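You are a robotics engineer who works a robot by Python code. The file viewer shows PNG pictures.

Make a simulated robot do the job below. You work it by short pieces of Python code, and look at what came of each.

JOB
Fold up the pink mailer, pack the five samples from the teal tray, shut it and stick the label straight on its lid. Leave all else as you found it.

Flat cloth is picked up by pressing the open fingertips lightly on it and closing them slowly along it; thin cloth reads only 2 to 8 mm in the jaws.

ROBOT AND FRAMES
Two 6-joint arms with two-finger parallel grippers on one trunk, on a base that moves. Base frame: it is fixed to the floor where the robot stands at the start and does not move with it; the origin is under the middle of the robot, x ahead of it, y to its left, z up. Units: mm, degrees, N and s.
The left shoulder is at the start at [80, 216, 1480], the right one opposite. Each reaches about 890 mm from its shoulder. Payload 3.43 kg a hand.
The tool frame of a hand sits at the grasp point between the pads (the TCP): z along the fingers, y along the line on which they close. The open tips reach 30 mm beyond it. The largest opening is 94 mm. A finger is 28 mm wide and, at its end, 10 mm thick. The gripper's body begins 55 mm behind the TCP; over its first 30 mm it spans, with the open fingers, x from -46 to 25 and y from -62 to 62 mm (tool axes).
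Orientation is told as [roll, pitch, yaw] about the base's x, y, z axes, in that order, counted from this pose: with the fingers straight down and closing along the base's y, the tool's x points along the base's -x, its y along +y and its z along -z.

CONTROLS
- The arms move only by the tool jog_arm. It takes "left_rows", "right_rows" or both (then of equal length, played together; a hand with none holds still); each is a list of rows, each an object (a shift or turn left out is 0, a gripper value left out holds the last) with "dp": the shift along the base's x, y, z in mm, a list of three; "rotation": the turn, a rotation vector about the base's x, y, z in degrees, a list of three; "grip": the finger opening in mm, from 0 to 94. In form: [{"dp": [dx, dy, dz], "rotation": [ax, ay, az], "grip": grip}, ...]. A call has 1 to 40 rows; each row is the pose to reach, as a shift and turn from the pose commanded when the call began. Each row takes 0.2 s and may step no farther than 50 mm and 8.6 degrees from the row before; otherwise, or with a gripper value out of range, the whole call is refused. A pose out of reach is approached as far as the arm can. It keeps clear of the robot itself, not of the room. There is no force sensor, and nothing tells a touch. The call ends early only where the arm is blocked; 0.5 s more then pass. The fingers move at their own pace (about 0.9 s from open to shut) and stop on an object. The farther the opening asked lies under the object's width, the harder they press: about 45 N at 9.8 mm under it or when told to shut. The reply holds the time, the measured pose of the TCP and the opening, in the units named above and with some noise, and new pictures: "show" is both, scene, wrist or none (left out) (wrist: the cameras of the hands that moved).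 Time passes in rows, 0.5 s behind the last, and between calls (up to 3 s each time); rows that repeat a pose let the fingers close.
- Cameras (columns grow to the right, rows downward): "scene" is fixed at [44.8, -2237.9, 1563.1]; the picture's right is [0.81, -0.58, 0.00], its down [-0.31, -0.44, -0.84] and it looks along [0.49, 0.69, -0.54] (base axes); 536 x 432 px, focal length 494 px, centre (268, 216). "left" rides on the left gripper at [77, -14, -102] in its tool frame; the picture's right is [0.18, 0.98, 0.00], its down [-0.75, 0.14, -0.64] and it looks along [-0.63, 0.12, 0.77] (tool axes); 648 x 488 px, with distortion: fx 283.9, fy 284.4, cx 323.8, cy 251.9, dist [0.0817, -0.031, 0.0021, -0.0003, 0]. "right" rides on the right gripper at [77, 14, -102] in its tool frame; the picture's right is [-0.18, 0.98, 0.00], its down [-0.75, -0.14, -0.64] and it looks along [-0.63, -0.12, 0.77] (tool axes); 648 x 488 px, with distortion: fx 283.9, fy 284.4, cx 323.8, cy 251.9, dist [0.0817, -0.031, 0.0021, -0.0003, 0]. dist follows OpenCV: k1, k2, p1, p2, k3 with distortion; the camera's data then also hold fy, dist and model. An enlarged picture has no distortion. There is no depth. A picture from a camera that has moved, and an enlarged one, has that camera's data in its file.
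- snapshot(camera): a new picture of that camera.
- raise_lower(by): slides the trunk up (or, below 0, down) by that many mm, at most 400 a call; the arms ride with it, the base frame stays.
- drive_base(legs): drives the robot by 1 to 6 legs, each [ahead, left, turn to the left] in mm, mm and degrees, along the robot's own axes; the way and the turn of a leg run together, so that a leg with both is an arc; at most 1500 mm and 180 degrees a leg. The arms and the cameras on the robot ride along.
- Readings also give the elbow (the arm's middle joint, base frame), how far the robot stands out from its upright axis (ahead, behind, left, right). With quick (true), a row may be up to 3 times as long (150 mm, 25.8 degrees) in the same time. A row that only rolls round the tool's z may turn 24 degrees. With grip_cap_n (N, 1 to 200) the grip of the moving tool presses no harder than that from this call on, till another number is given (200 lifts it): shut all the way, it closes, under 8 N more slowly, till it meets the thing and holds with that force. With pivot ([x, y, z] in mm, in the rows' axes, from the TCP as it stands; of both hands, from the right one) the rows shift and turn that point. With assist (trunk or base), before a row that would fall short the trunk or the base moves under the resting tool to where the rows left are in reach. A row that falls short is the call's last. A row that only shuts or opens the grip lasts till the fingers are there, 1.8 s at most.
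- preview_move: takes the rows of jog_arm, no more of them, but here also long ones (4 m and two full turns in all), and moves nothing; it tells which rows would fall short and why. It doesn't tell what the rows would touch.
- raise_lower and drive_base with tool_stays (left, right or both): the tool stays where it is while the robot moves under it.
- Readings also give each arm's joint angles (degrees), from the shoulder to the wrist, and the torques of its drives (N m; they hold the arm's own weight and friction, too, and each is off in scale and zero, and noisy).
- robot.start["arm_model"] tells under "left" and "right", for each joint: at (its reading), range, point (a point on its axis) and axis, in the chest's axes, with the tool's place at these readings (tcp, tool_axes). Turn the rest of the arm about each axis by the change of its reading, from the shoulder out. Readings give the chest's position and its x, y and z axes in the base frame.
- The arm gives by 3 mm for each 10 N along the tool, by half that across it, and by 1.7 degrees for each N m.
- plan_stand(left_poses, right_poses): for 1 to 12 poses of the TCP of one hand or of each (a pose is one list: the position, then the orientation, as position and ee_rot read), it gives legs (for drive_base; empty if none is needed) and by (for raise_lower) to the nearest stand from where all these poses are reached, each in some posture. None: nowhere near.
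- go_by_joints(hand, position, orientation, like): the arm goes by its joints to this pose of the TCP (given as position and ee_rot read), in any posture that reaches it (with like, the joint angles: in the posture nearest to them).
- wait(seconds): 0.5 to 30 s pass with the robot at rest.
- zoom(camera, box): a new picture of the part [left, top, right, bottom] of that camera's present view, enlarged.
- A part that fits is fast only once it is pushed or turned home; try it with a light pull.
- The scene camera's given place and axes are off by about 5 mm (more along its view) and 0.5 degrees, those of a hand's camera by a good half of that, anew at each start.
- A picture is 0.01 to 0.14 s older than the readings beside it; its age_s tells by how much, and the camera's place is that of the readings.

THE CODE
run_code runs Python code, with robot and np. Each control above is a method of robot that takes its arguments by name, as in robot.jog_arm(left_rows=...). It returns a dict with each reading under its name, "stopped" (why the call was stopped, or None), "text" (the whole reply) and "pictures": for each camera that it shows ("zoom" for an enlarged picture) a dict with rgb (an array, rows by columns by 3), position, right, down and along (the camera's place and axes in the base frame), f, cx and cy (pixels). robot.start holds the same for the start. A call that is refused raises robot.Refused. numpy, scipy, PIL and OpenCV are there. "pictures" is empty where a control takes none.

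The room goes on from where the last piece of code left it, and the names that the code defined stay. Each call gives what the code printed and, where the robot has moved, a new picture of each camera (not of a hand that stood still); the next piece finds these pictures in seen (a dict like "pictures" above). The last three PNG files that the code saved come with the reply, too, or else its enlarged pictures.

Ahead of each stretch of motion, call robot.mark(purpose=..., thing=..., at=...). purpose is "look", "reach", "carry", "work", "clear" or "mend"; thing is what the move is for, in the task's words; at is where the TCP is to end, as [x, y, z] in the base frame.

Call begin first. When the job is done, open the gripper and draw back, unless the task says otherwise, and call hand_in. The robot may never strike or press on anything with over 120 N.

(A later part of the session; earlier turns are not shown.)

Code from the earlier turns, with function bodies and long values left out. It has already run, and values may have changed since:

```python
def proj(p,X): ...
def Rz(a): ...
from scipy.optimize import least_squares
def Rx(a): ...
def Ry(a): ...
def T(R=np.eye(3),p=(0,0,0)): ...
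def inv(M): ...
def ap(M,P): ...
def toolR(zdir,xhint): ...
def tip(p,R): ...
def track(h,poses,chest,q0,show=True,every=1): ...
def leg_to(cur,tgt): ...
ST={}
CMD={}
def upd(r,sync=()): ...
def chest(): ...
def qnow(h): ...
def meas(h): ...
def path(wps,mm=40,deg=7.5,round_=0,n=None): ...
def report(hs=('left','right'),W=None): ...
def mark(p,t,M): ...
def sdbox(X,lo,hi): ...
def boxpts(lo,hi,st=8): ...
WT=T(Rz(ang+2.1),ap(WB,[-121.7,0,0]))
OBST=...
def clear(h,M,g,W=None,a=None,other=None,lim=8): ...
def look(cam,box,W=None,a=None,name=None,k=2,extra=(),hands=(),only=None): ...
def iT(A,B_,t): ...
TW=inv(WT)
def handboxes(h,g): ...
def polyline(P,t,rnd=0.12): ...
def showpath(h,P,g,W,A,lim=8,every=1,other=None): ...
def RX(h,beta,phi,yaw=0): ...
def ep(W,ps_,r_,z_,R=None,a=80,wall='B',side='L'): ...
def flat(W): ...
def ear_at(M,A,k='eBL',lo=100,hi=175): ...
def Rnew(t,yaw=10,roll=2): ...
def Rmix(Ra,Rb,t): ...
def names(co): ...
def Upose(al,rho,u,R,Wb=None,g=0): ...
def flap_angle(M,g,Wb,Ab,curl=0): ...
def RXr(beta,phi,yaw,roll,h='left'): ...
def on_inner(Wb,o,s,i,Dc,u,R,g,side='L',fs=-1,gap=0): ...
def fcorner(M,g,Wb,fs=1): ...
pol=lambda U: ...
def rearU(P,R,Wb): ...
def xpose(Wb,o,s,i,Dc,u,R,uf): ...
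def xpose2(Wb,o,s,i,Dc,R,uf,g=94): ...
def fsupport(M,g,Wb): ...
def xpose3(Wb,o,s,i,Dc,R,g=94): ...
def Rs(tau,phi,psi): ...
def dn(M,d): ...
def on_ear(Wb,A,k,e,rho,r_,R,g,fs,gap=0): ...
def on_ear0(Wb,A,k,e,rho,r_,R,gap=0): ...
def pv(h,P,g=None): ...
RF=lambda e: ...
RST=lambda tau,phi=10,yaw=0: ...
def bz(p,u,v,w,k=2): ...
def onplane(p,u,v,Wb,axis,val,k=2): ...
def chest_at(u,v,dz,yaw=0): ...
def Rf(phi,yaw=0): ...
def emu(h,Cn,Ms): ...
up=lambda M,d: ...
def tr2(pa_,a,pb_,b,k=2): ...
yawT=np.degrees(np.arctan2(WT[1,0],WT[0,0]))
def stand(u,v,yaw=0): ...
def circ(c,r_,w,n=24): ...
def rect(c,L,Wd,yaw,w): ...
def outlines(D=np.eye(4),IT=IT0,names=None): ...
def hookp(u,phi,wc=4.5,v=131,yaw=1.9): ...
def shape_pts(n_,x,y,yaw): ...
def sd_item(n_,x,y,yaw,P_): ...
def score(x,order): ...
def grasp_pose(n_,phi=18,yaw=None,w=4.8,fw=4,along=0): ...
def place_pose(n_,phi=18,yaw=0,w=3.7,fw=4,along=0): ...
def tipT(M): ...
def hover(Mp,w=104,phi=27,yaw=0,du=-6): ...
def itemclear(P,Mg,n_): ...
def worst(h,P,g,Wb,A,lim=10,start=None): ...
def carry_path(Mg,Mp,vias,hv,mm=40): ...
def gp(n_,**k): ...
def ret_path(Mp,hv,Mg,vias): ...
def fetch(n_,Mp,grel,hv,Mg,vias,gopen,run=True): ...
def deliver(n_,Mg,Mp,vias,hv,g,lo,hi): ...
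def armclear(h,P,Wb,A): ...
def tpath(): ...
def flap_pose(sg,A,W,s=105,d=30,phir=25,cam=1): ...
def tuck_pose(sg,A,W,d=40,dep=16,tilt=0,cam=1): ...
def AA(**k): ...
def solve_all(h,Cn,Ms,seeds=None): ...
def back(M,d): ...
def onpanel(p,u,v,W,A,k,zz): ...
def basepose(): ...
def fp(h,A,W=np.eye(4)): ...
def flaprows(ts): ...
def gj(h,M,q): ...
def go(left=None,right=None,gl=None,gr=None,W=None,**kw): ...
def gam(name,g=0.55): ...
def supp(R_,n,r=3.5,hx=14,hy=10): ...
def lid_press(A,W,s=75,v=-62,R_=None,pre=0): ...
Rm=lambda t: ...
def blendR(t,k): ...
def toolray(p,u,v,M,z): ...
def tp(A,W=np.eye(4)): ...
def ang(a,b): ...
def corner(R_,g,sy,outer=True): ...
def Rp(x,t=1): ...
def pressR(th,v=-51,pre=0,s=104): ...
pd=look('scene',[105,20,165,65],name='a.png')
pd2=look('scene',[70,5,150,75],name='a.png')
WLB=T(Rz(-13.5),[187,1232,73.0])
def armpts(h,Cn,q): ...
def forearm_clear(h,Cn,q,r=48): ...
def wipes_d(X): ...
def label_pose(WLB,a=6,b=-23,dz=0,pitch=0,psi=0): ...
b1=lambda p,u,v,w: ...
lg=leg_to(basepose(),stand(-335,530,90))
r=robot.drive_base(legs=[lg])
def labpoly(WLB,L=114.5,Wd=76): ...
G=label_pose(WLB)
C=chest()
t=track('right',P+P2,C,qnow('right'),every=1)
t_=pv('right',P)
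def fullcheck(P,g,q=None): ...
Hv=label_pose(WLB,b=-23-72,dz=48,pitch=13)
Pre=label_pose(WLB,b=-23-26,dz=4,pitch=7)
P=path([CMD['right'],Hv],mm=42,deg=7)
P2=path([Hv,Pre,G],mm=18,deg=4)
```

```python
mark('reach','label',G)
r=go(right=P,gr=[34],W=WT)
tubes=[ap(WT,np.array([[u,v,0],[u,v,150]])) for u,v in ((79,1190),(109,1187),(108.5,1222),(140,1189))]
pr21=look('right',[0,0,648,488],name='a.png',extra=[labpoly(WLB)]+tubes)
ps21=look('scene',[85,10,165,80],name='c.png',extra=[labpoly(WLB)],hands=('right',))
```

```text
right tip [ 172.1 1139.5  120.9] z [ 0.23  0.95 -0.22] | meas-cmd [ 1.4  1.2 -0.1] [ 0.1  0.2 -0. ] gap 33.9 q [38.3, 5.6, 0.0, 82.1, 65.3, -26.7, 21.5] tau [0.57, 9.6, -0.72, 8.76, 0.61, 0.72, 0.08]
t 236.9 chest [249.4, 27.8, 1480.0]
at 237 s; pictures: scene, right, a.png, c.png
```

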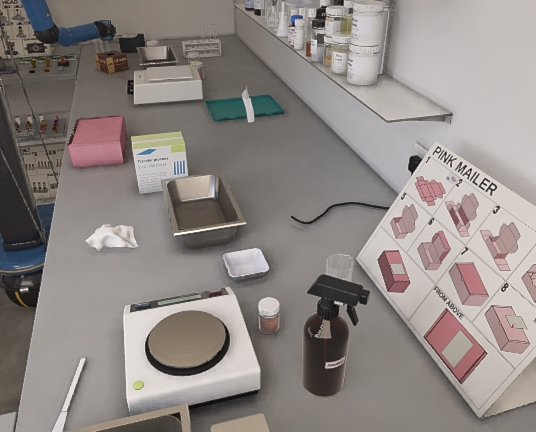

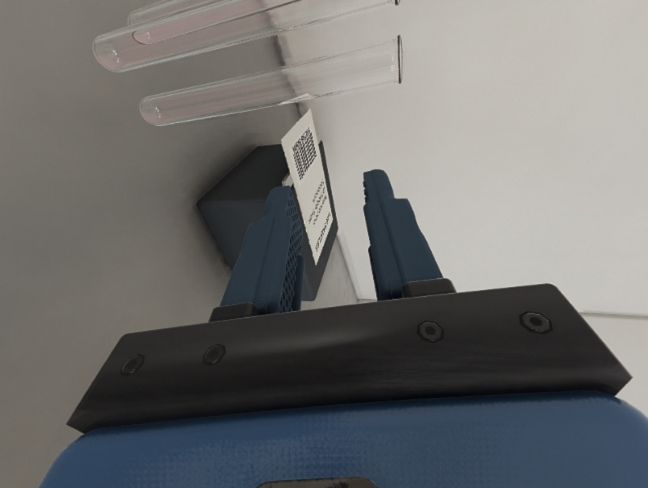

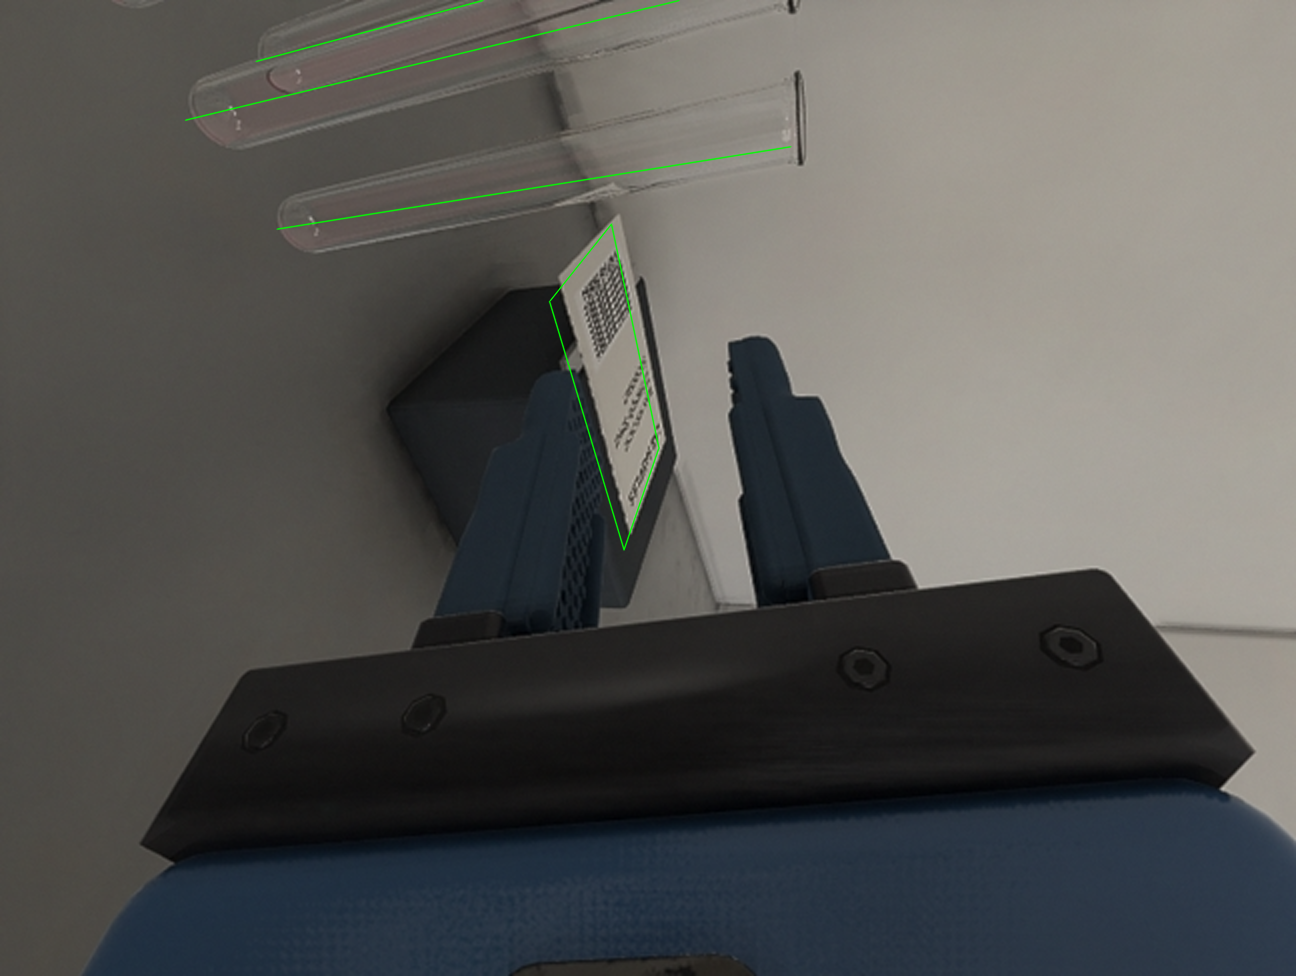

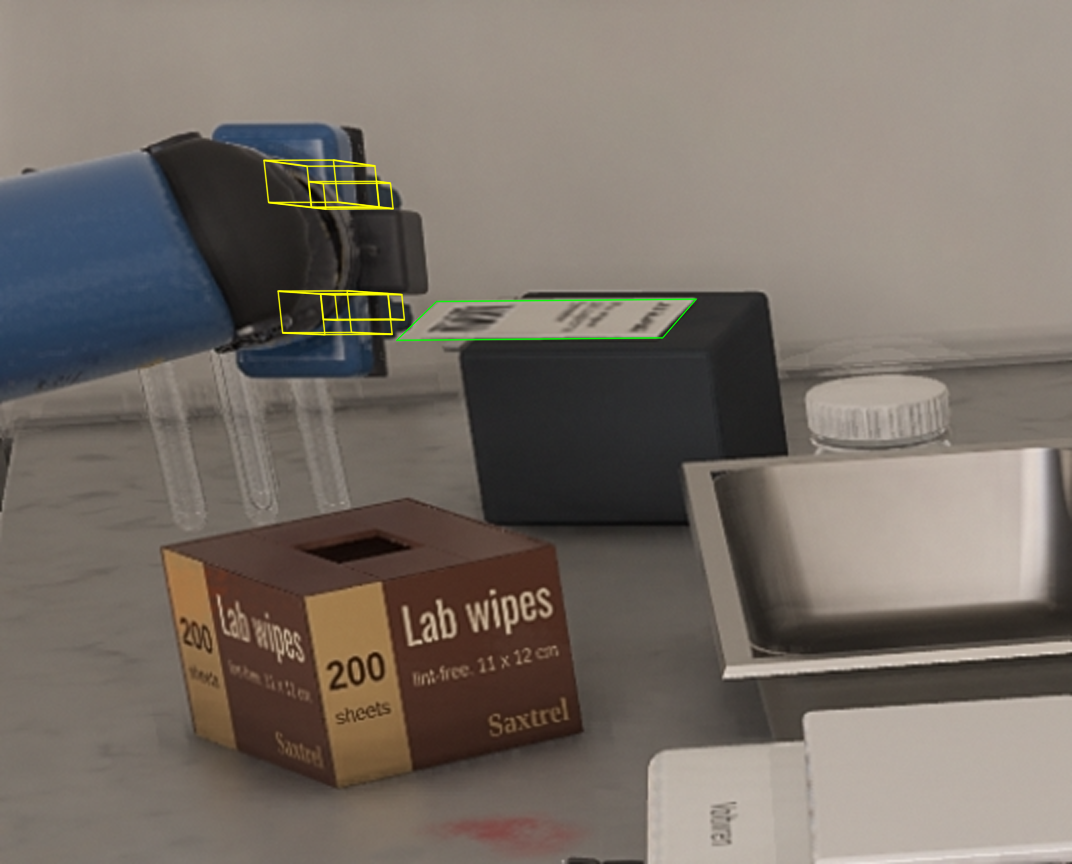

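```python
pr22=look('right',[225,95,375,285],name='a.png'); gam('a.png',0.7)
```

```text
at 237 s; pictures: a.png
```

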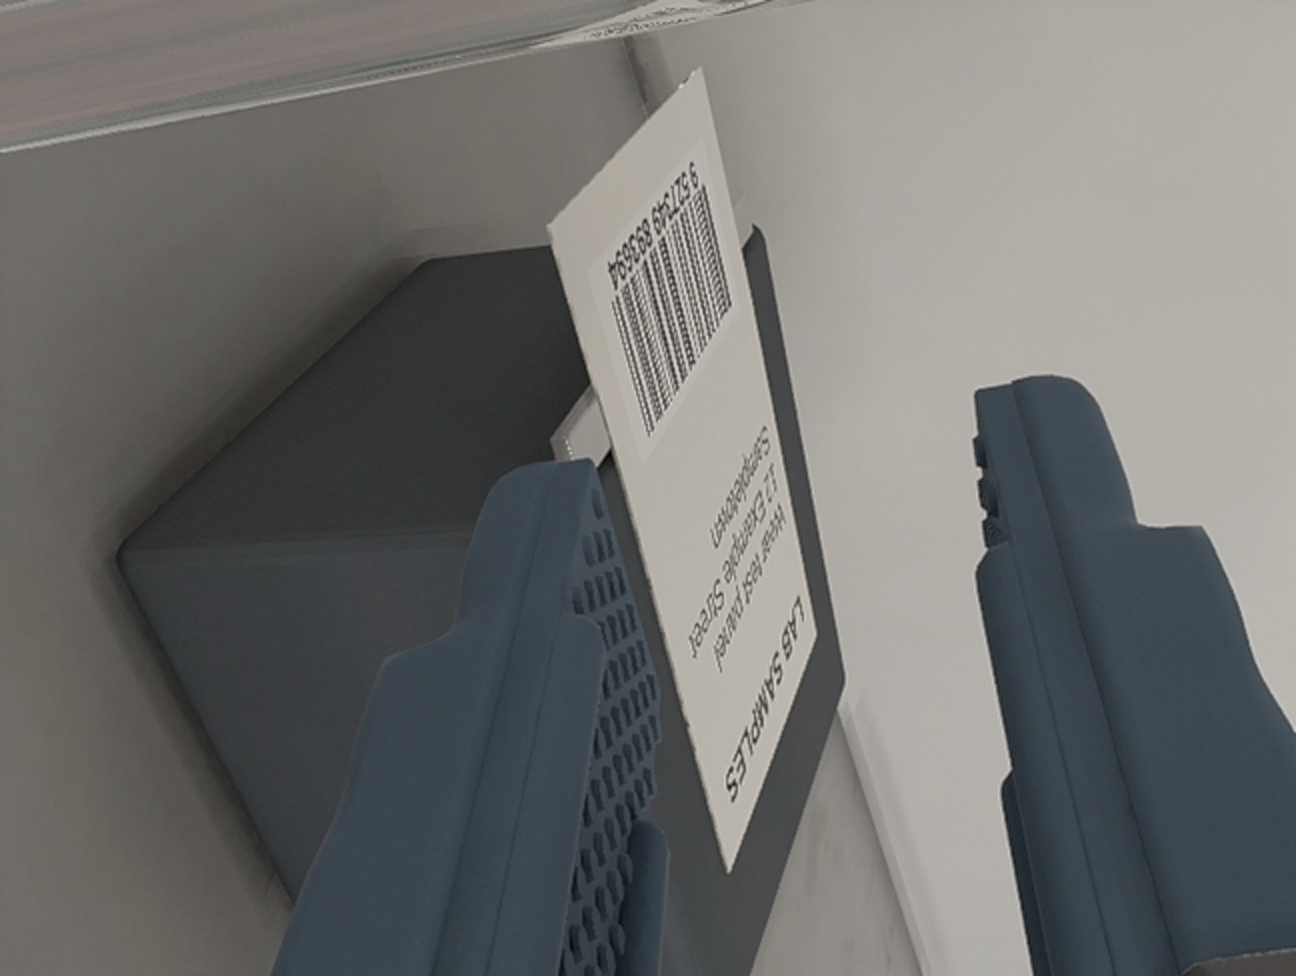

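```python
cr=[(552,224),(729,871),(817,637),(700,68)]; cs=[(152,344),(541,339),(588,283),(219,286)]
def fitlab(views,x0,fix=None,tilt=False):
    def mk(x): return T(Rz(x[3])@(Rx(x[6])@Ry(x[7]) if tilt else np.eye(3)),x[:3]),(x[4],x[5]) if fix is None else fix
    def f(x):
        Wl,(L,Wd)=mk(x); X=labpoly(Wl,L,Wd)[:4]; e=[]
        for p,pts,wt in views:
            for Xi,uv in zip(X,pts):
                if uv is not None: e.append((proj(p,Xi)[0]-np.array(uv)/2)*np.linalg.norm(Xi-p['position'])/p['f']*wt)
        return np.r_[np.concatenate(e),1e-3*(x[4:]-x0[4:])]
    s=least_squares(f,x0); print(np.round(s.x,2),'res',np.round(s.fun[:-4],1)); return mk(s.x)
x0=np.array([187,1232,73,-13.5,114.5,76,0,0])
Wl1,_=fitlab([(pr22,cr,1)],x0,fix=(114.5,76))
Wl2,_=fitlab([(pr22,cr,1)],x0,fix=(114.5,76),tilt=True)
Wl3,sz=fitlab([(pr22,cr,1),(pd,cs,0.3)],x0)
print('dispenser foot',ap(inv(Wl1),bz(pr22,118,555,0)),ap(inv(Wl1),bz(pr22,425,260,0)), bz(pr22,118,555,0))
for w in (-1,-3,-5): print('bar',w,onplane(pr22,567,440,WT@Wl1,2,w),onplane(pr22,553,445,WT@Wl1,2,w-3))
print('tube',tr2(pr21,(800,118),pd2,(447,224)),tr2(pr21,(279,222),pd2,(520,576)))
```

```text
[ 187.07 1242.62   74.57  -15.57  114.5    76.      0.      0.  ] res [ 0.4  0.3 -0.6  0.4 -0.9 -0.3  0.9 -0.4]
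[ 187.72 1243.84   73.41  -16.    114.5    76.     -0.1    -0.89] res [-0.2 -0.1  0.2  0.1 -0.2 -0.1  0.2  0.1]
[ 187.57 1243.54   73.7   -15.1   115.89   74.69    0.      0.  ] res [ 0.3  0.4 -0.4  0.  -1.3  0.1  0.1 -0.4  0.2 -1.2 -0.1 -0.8  0.6 -0.7 -0.2 -0.9]
dispenser foot [ 34.63 -57.25 -74.57] [ 33.78  59.56 -74.57] [ 205.07 1178.18    0.  ]
bar -1 [ 24.42 -49.84  -1.  ] [ 25.73 -48.32  -4.  ]
bar -3 [ 26.34 -45.74  -3.  ] [ 27.62 -44.33  -6.  ]
bar -5 [ 28.27 -41.65  -5.  ] [ 29.5  -40.34  -8.  ]
tube (array([ 134.8, 1188.8,  150.8]), array([1.4, 1.4])) (array([ 139.5, 1190. ,    2.3]), array([1.2, 1.2]))
at 237 s; pictures: none, as the robot has not moved
```

```python
WLB=T(Rz(-15.8),[187.6,1243.7,73.7]); OBST['tubes']=([68,1177,0],[147,1232,152])
G=label_pose(WLB,a=3.5,b=-22.5,dz=1.5,pitch=1.5); Pre=label_pose(WLB,a=3,b=-48,dz=4.5,pitch=7)
P2=path([CMD['right'],Pre,G],mm=20,deg=4,round_=8)
fullcheck(P2,30); print(pv('right',P2))
```

```text
[ 172. 1152.  111.] [ 37.   8.  77.  74. -24.  13.] {} wipes 51 43 48
[ 174. 1165.  102.] [ 36.  10.  71.  85. -21.   1.] {'tip-1/tubes': 16.9, 'tip+1/tubes': 14.9} wipes 43 35 37
[ 175. 1178.   92.] [ 35.  13.  64. 100. -20. -14.] {'tip-1/tubes': 13.7, 'tip+1/tubes': 13.0, 'fin+1/tubes': 15.6} wipes 38 31 33
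[ 177. 1191.   82.] [ 34.  16.  57. 117. -20. -31.] {'tip-1/tubes': 11.1, 'fin-1/tubes': 11.1, 'tip+1/tubes': 11.0, 'fin+1/tubes': 11.0} wipes 36 31 40
[ 180. 1206.   77.] [ 33.  21.  46. 135. -25. -49.] {'tip-1/tubes': 13.3, 'fin-1/tubes': 10.7, 'tip+1/tubes': 14.2, 'fin+1/tubes': 10.1} wipes 37 35 52
[ 185. 1221.   75.] [ 33.  28.  30. 149. -34. -64.] {'tip-1/tubes': 18.2, 'fin-1/tubes': 10.8, 'tip+1/tubes': 18.5, 'fin+1/tubes': 11.1, 'rail/bench': 15.4} wipes 41 42 65
every row is in reach
at 237 s; pictures: scene
```

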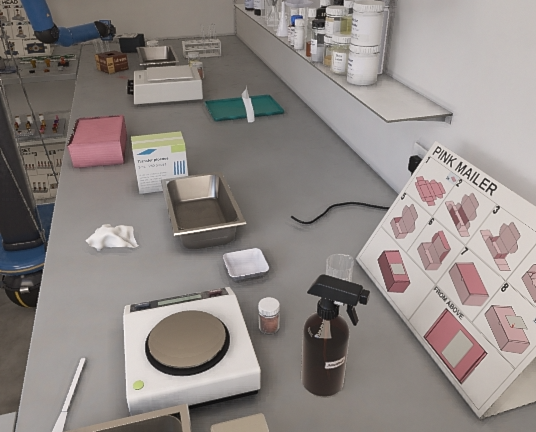

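```python
mark('reach','label',G)
r=go(right=P2,gr=[28],W=WT@WLB)
pr23=look('right',[230,90,420,300],name='a.png',extra=[labpoly(WLB)],hands=('right',)); gam('a.png',0.7)
pr24=look('right',[230,90,420,300],name='b.png'); gam('b.png',0.7)
```

```text
right tip [  4.  -20.4   1.5] z [ 0.    1.   -0.03] | meas-cmd [0.4 2.1 0. ] [-0.1  0.4 -0.2] gap 27.6 q [32.2, 28.0, 0.0, 30.4, 149.9, -33.7, -64.3] tau [1.2, 15.02, -0.87, 7.48, 0.38, -0.74, 0.08]
t 238.7 chest [249.4, 27.8, 1480.1]
at 239 s; pictures: scene, right, a.png, b.png
```

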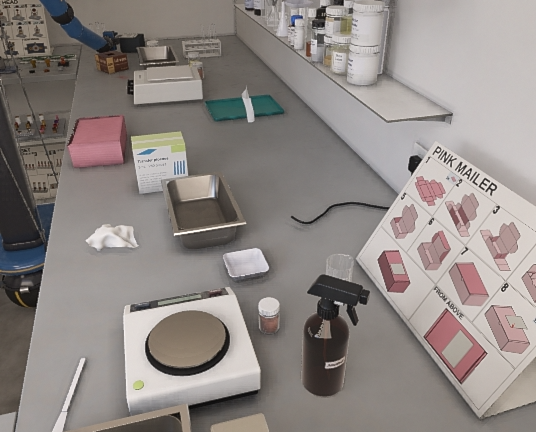

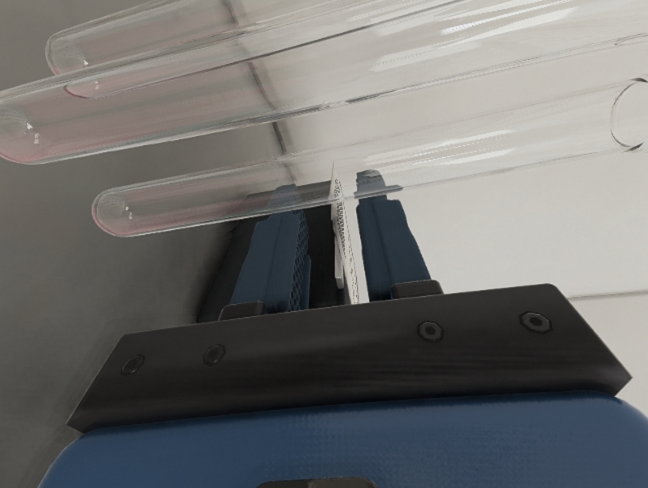

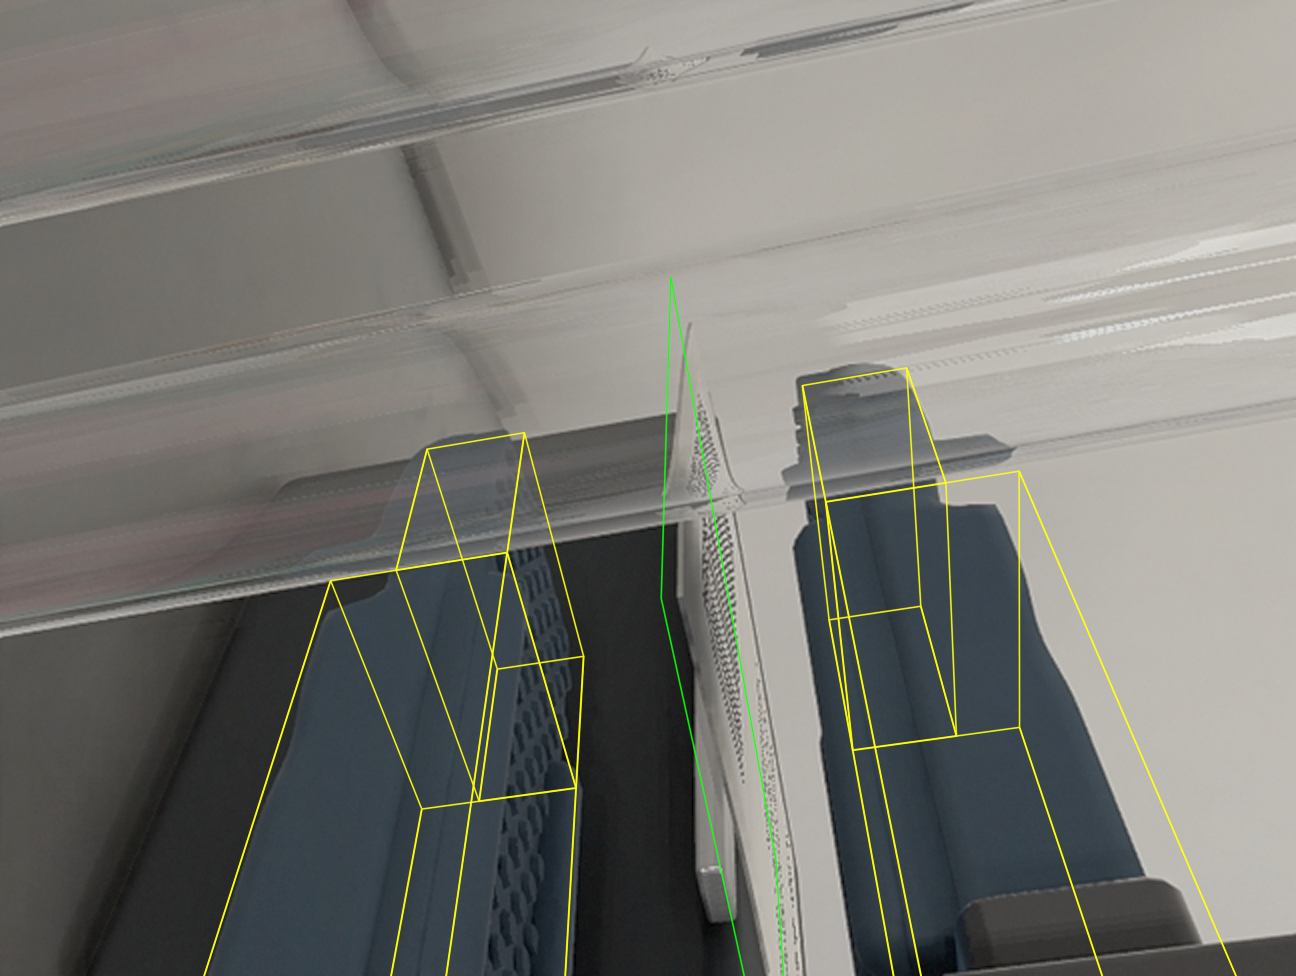

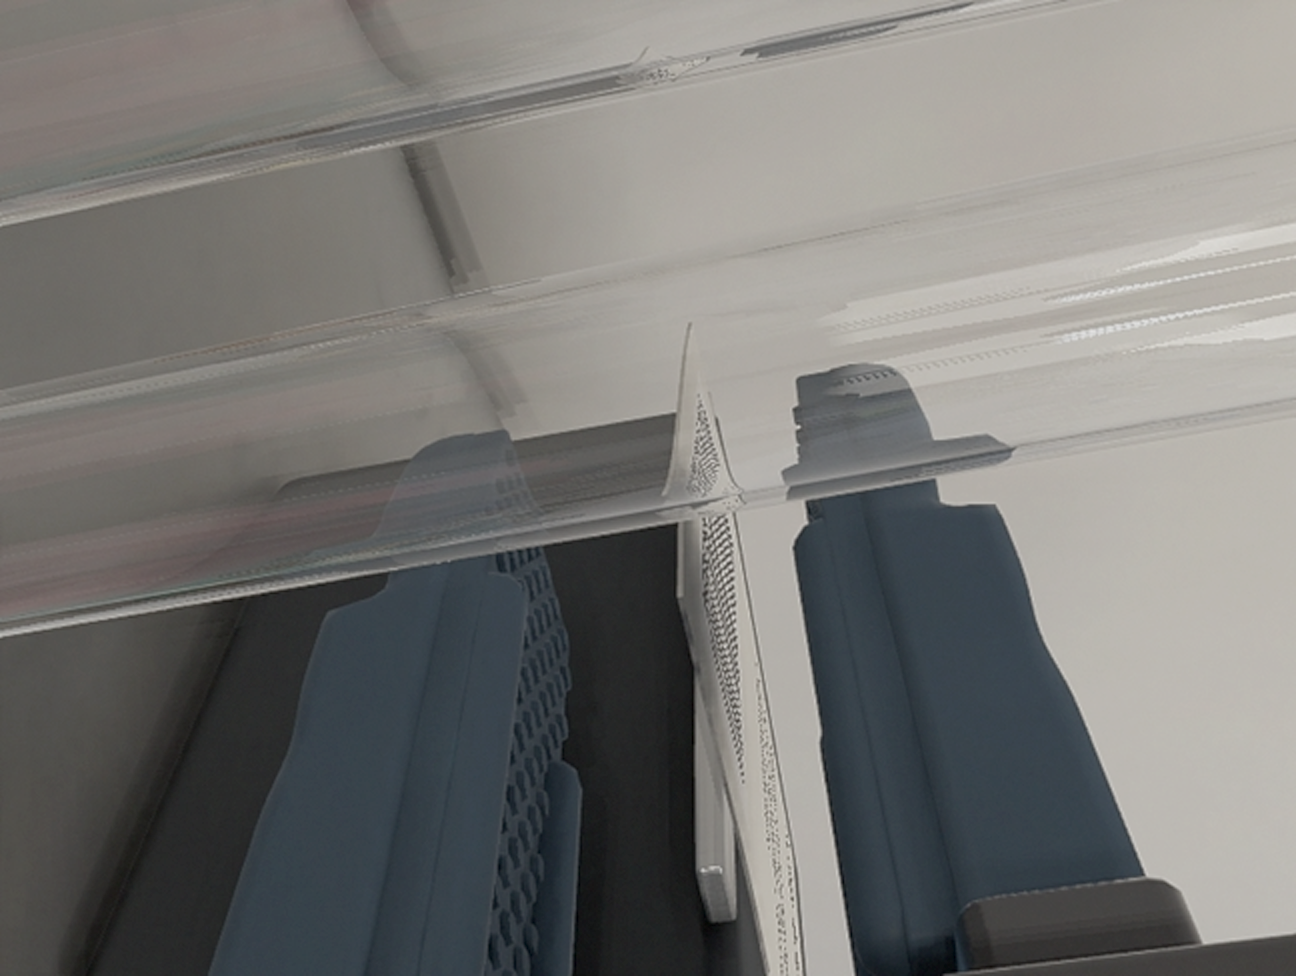

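```python
G2=up(CMD['right'],2.2)
mark('reach','label',G2)
r=go(right=[G2,G2],gr=[14,0],grip_cap_n=200,W=WT@WLB)
pr25=look('right',[230,90,420,300],name='b.png'); gam('b.png',0.7)
GH=meas('right'); print(inv(GH)@WT@WLB)
```

```text
right tip [  2.5 -21.8   2.1] z [ 0.    1.   -0.03] | meas-cmd [-1.   0.7 -1.6] [ 0.   0.2 -0.1] gap 0.0 q [32.2, 27.0, 0.0, 32.8, 148.7, -32.5, -62.9] tau [1.14, 15.14, -0.99, 6.6, 0.67, -0.59, 0.02]
t 239.8 chest [249.6, 28.2, 1480.1]
[[-1.    0.    0.    2.58]
 [ 0.    0.03  1.   -1.55]
 [ 0.    1.   -0.03 51.86]
 [ 0.    0.    0.    1.  ]]
at 240 s; pictures: scene, right, b.png
```

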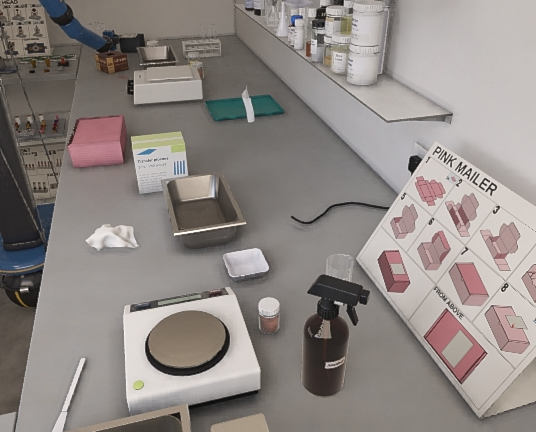

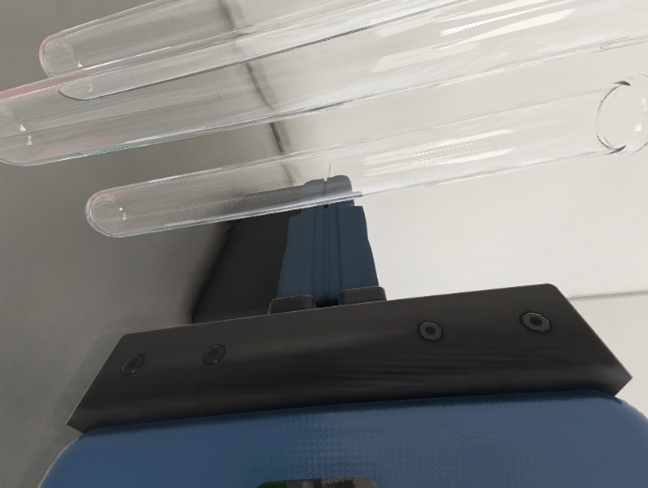

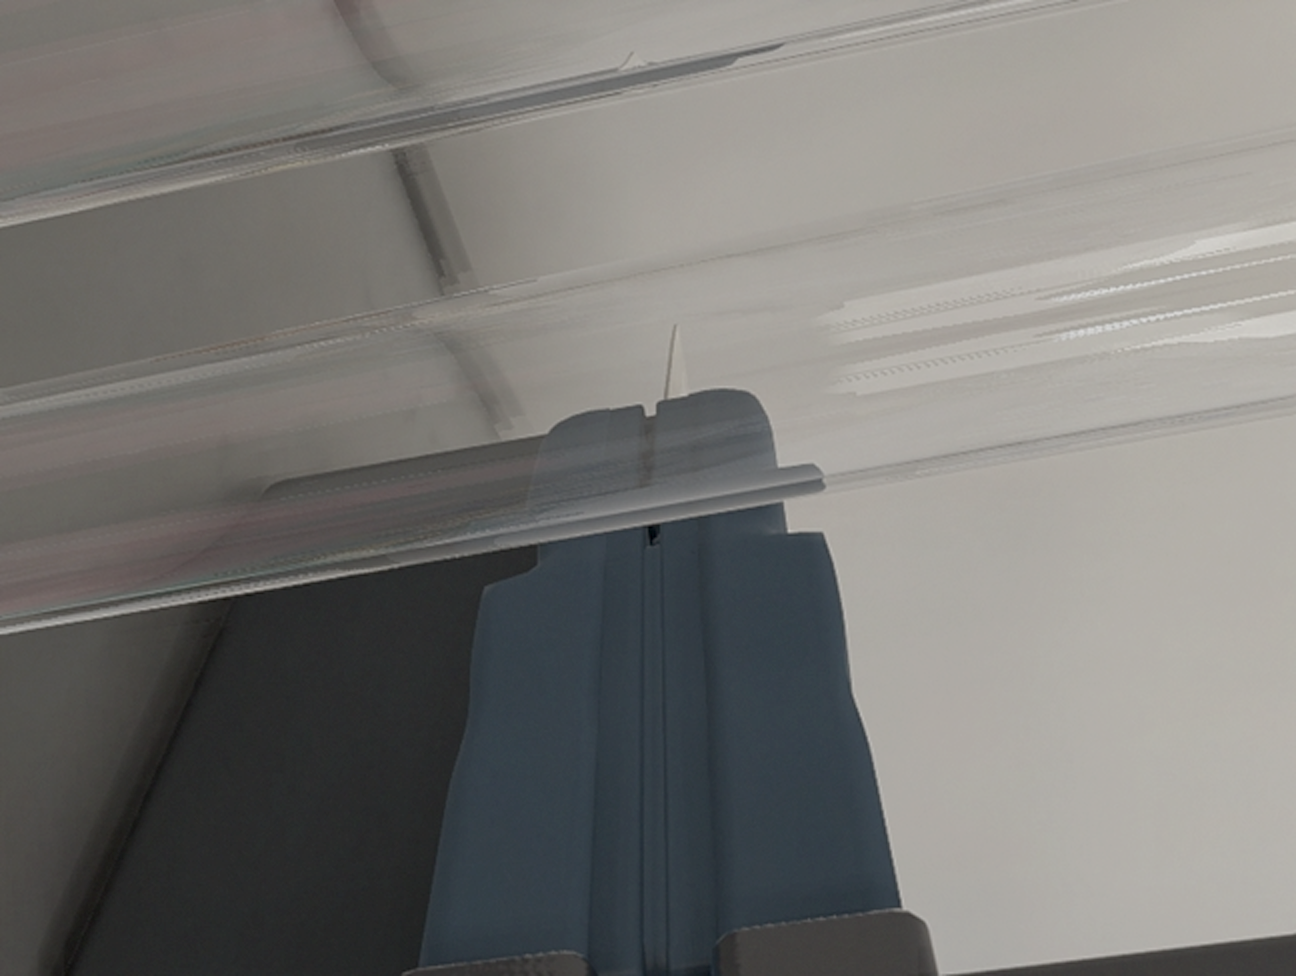

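```python
P=[up(G2,4),up(G2,12),up(G2,26)]
mark('carry','label',P[-1])
r=go(right=P,W=WT@WLB)
pr26=look('right',[130,90,450,330],name='b.png'); gam('b.png',0.7)
ps22=look('scene',[100,15,160,65],name='c.png',extra=[labpoly(T(p=[0,0,26])@WLB)])
```

```text
right tip [  4.  -21.4  30.9] z [ 0.    1.   -0.03] | meas-cmd [0.4 1.1 1.3] [-0.3  0.3 -0.2] gap 0.0 q [32.2, 22.2, 0.0, 46.6, 138.8, -25.1, -51.7] tau [1.56, 14.6, -0.94, 7.45, 0.59, -0.79, 0.0]
t 240.8 chest [249.2, 27.9, 1480.0]
at 241 s; pictures: scene, right, b.png, c.png
```

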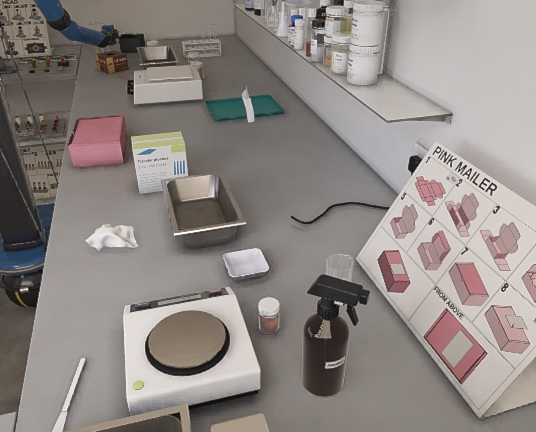

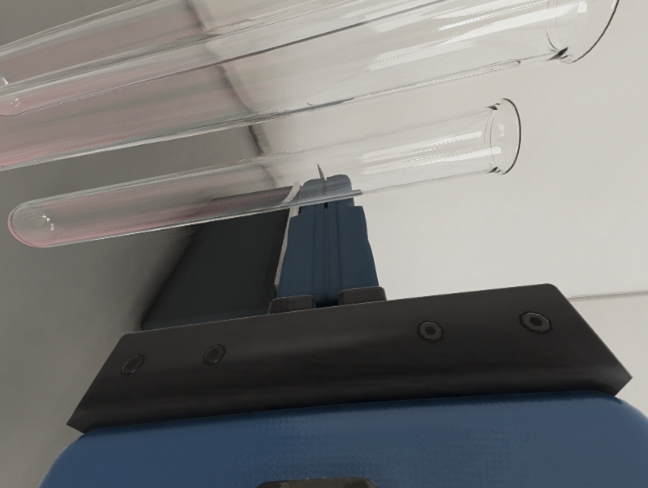

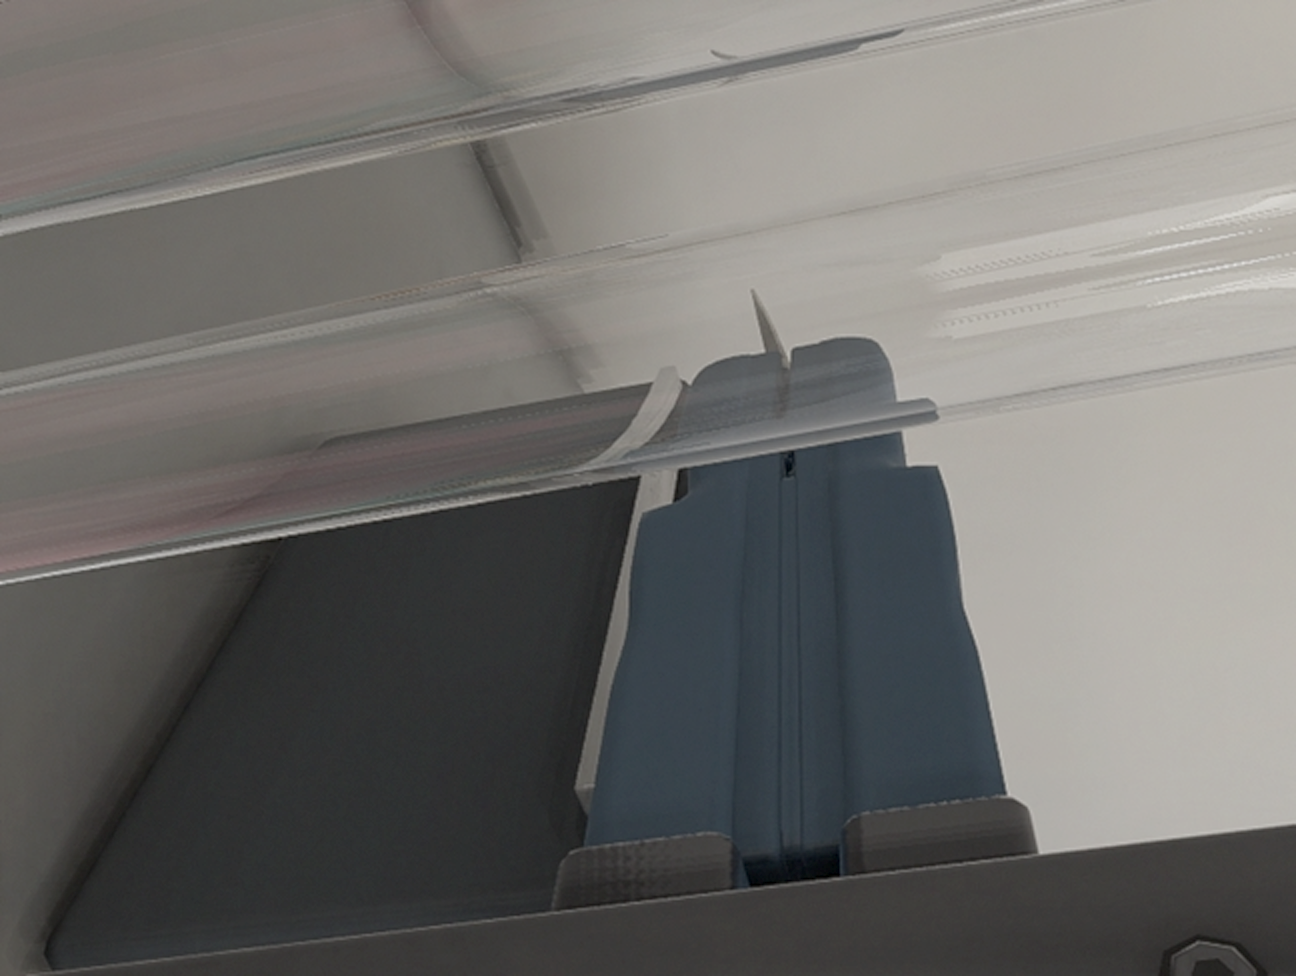

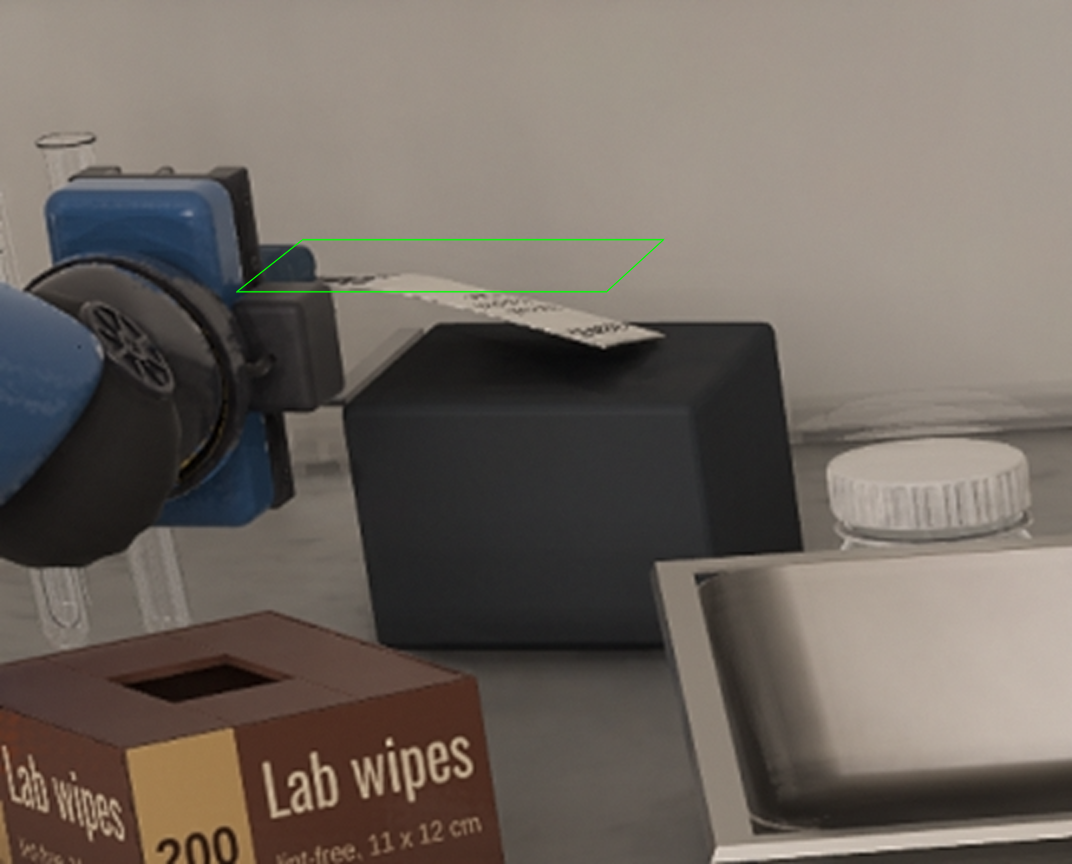

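```python
P=[up(G2,40),up(G2,56),up(G2,72)]
print(pv('right',P))
r=go(right=P,W=WT@WLB)
pr26=look('right',[130,90,450,330],name='b.png'); gam('b.png',0.7)
ps22=look('scene',[100,5,160,55],name='c.png',extra=[labpoly(T(p=[0,0,72])@WLB)])
```

```text
every row is in reach
right tip [  4.6 -20.   75. ] z [ 0.01  1.   -0.03] | meas-cmd [ 0.9  2.5 -0.6] [-0.3  0.3 -0.3] gap 0.0 q [32.2, 18.2, 0.0, 61.7, 116.7, -18.2, -28.0] tau [1.43, 13.66, -0.93, 8.08, 0.55, -0.43, 0.03]
t 241.8 chest [249.6, 28.1, 1480.0]
at 242 s; pictures: scene, right, b.png, c.png
```

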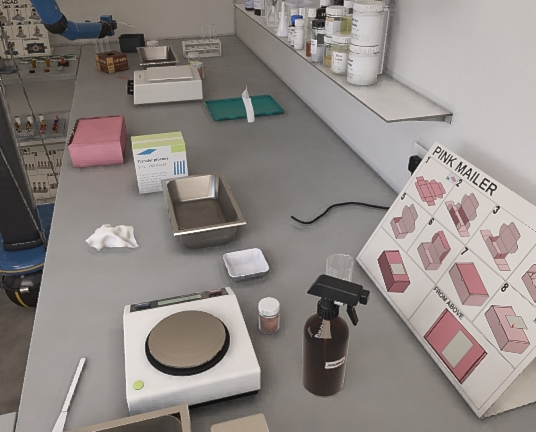

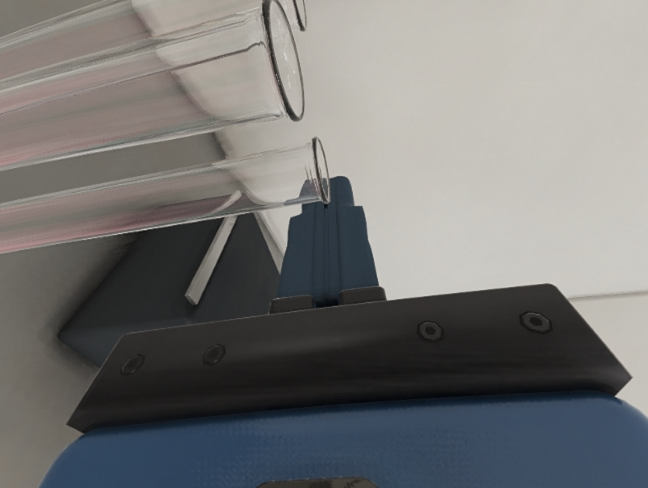

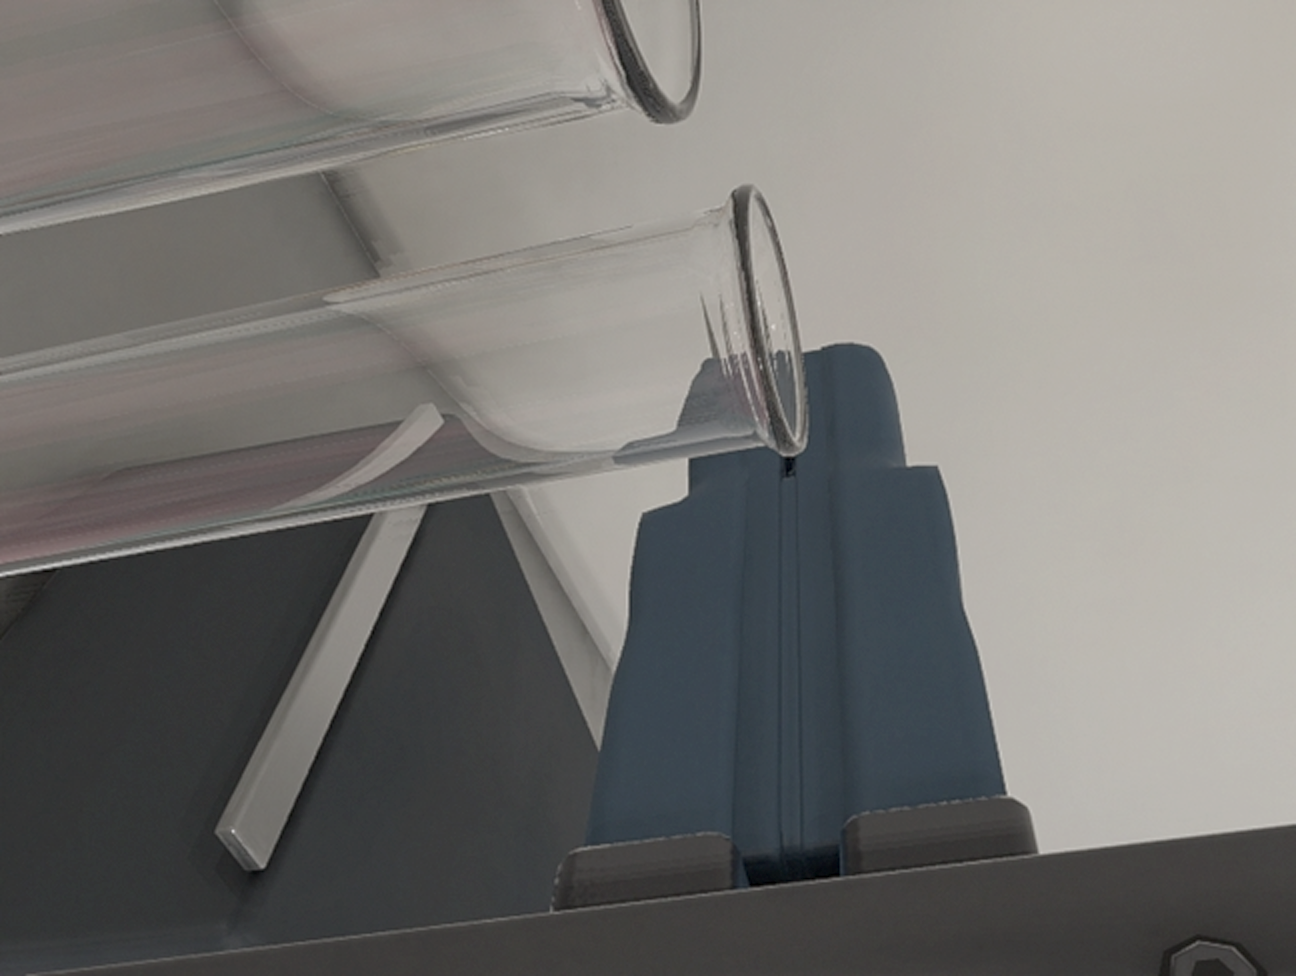

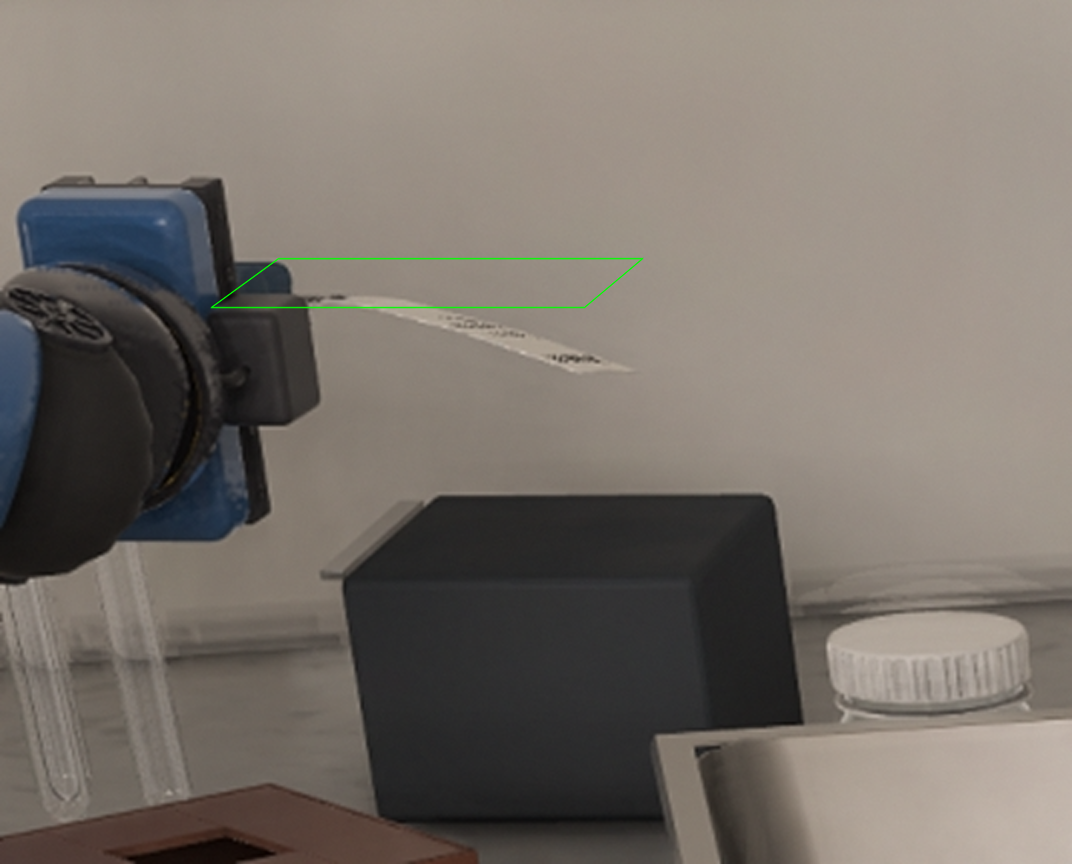

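```python
C=chest(); CB=chest_at(-440,-125,0,0)
def Rlab(head,pitch=0,roll=0): return Rz(head)@Ry(roll)@toolR([0,np.cos(np.radians(pitch)),-np.sin(np.radians(pitch))],[-1,0,0])
RT2=C@inv(CB)@WT@tip([60,-195,240],Rlab(-8,0)); print(tipT(RT2))
M0=CMD['right']; M1=up(back(M0,10),45); M2=tip(ap(WT,[160,1185,222]),iT(M0,RT2,0.08)[:3,:3])
P=path([M0,M1,M2,RT2],mm=36,deg=7,round_=20)
def labpts(M):
    a=np.linspace(0,114.5,6); X=np.array([[3-x,-(0.0016*x*x+(b+38)*0.19),52+b] for x in a for b in(-38,0,38)]); return ap(TW@M,X)
for M,(q,e) in zip(P,track('right',P,C,qnow('right'),False)):
    X=labpts(M); print(np.round(tipT(M)),np.round(q),clear('right',M,0,lim=25,other=(meas('left'),0)),{k:round(sdbox(X,np.array(lo,float),np.array(hi,float)).min()) for k,(lo,hi) in OBST.items() if sdbox(X,np.array(lo,float),np.array(hi,float)).min()<50},forearm_clear('right',C,q))
print(pv('right',P))
```

```text
[-268.65 1032.47  239.89]
[ 182. 1214.  183.] [ 33.  15.  72.  94. -17.  -5.] {'fin-1/tubes': 19.3} {'tubes': 42} {}
[ 170. 1197.  210.] [ 35.  12.  81.  79. -24.  11.] {} {} {}
[ 144. 1181.  222.] [ 37.   9.  87.  78. -33.  14.] {} {} {}
[ 111. 1171.  224.] [ 37.   8.  89.  79. -39.  13.] {} {} {}
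[  79. 1162.  225.] [ 37.   6.  91.  81. -46.  12.] {} {'tubes': 45} {}
[  46. 1151.  227.] [ 36.   5.  93.  82. -52.  11.] {} {'tubes': 38} {}
[  13. 1141.  228.] [ 36.   4.  94.  84. -58.  11.] {} {'tubes': 39} {}
[ -19. 1130.  229.] [ 35.   4.  95.  85. -64.  10.] {} {'tubes': 44} {}
[ -51. 1119.  231.] [ 33.   3.  96.  86. -69.  10.] {} {} {}
[ -83. 1107.  232.] [ 32.   3.  96.  87. -74.  10.] {} {'card2': 47} {}
[-115. 1095.  233.] [ 29.   3.  96.  88. -78.  10.] {} {'card2': 30} {}
[-146. 1083.  235.] [ 27.   3.  96.  88. -82.  10.] {} {'card2': 5} {}
[-178. 1071.  236.] [ 24.   4.  96.  89. -86.  10.] {} {'card2': -2} {}
[-208. 1058.  237.] [ 20.   4.  95.  90. -89.   9.] {} {'card2': 11} {}
[-239. 1045.  239.] [ 17.   5.  94.  90. -92.   9.] {} {'card2': 27} {}
[-269. 1032.  240.] [ 13.   6.  93.  91. -95.   9.] {} {'card2': 44} {}
every row is in reach
at 242 s; pictures: scene
```

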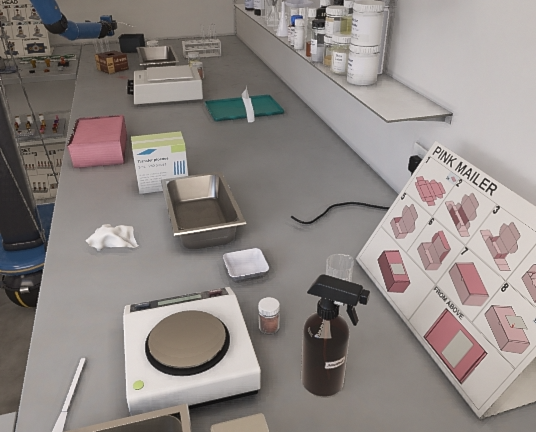

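```python
M3=tip(ap(WT,[-110,1055,236]),iT(M0,RT2,0.66)[:3,:3])
P=path([M0,M1,M2,M3,RT2],mm=36,deg=7,round_=24)
print(min(min(sdbox(labpts(M),np.array(lo,float),np.array(hi,float)).min() for lo,hi in OBST.values()) for M in P), min(min([99]+list(clear('right',M,0,lim=60,other=(meas('left'),0)).values())) for M in P))
t_=pv('right',P); print(t_)
if 'every' in t_:
    mark('carry','label',RT2)
    r=go(right=P,W=WT)
pl20=look('left',[0,0,648,488],name='a.png')
pr27=look('right',[230,90,420,300],name='b.png'); gam('b.png',0.7)
```

```text
22.039792774402258 19.1
every row is in reach
right tip [-268.8 1033.2  240.5] z [-0.99  0.14 -0.  ] | meas-cmd [-0.2  0.6  0.7] [-0.5 -0.1 -0.3] gap 0.0 q [12.3, 6.4, 0.0, 92.9, 90.6, -94.0, 9.7] tau [1.53, 9.39, -0.96, 7.82, 1.26, 0.45, 0.07]
t 245.6 chest [249.5, 27.7, 1480.0]
at 246 s; pictures: scene, right, a.png, b.png
```

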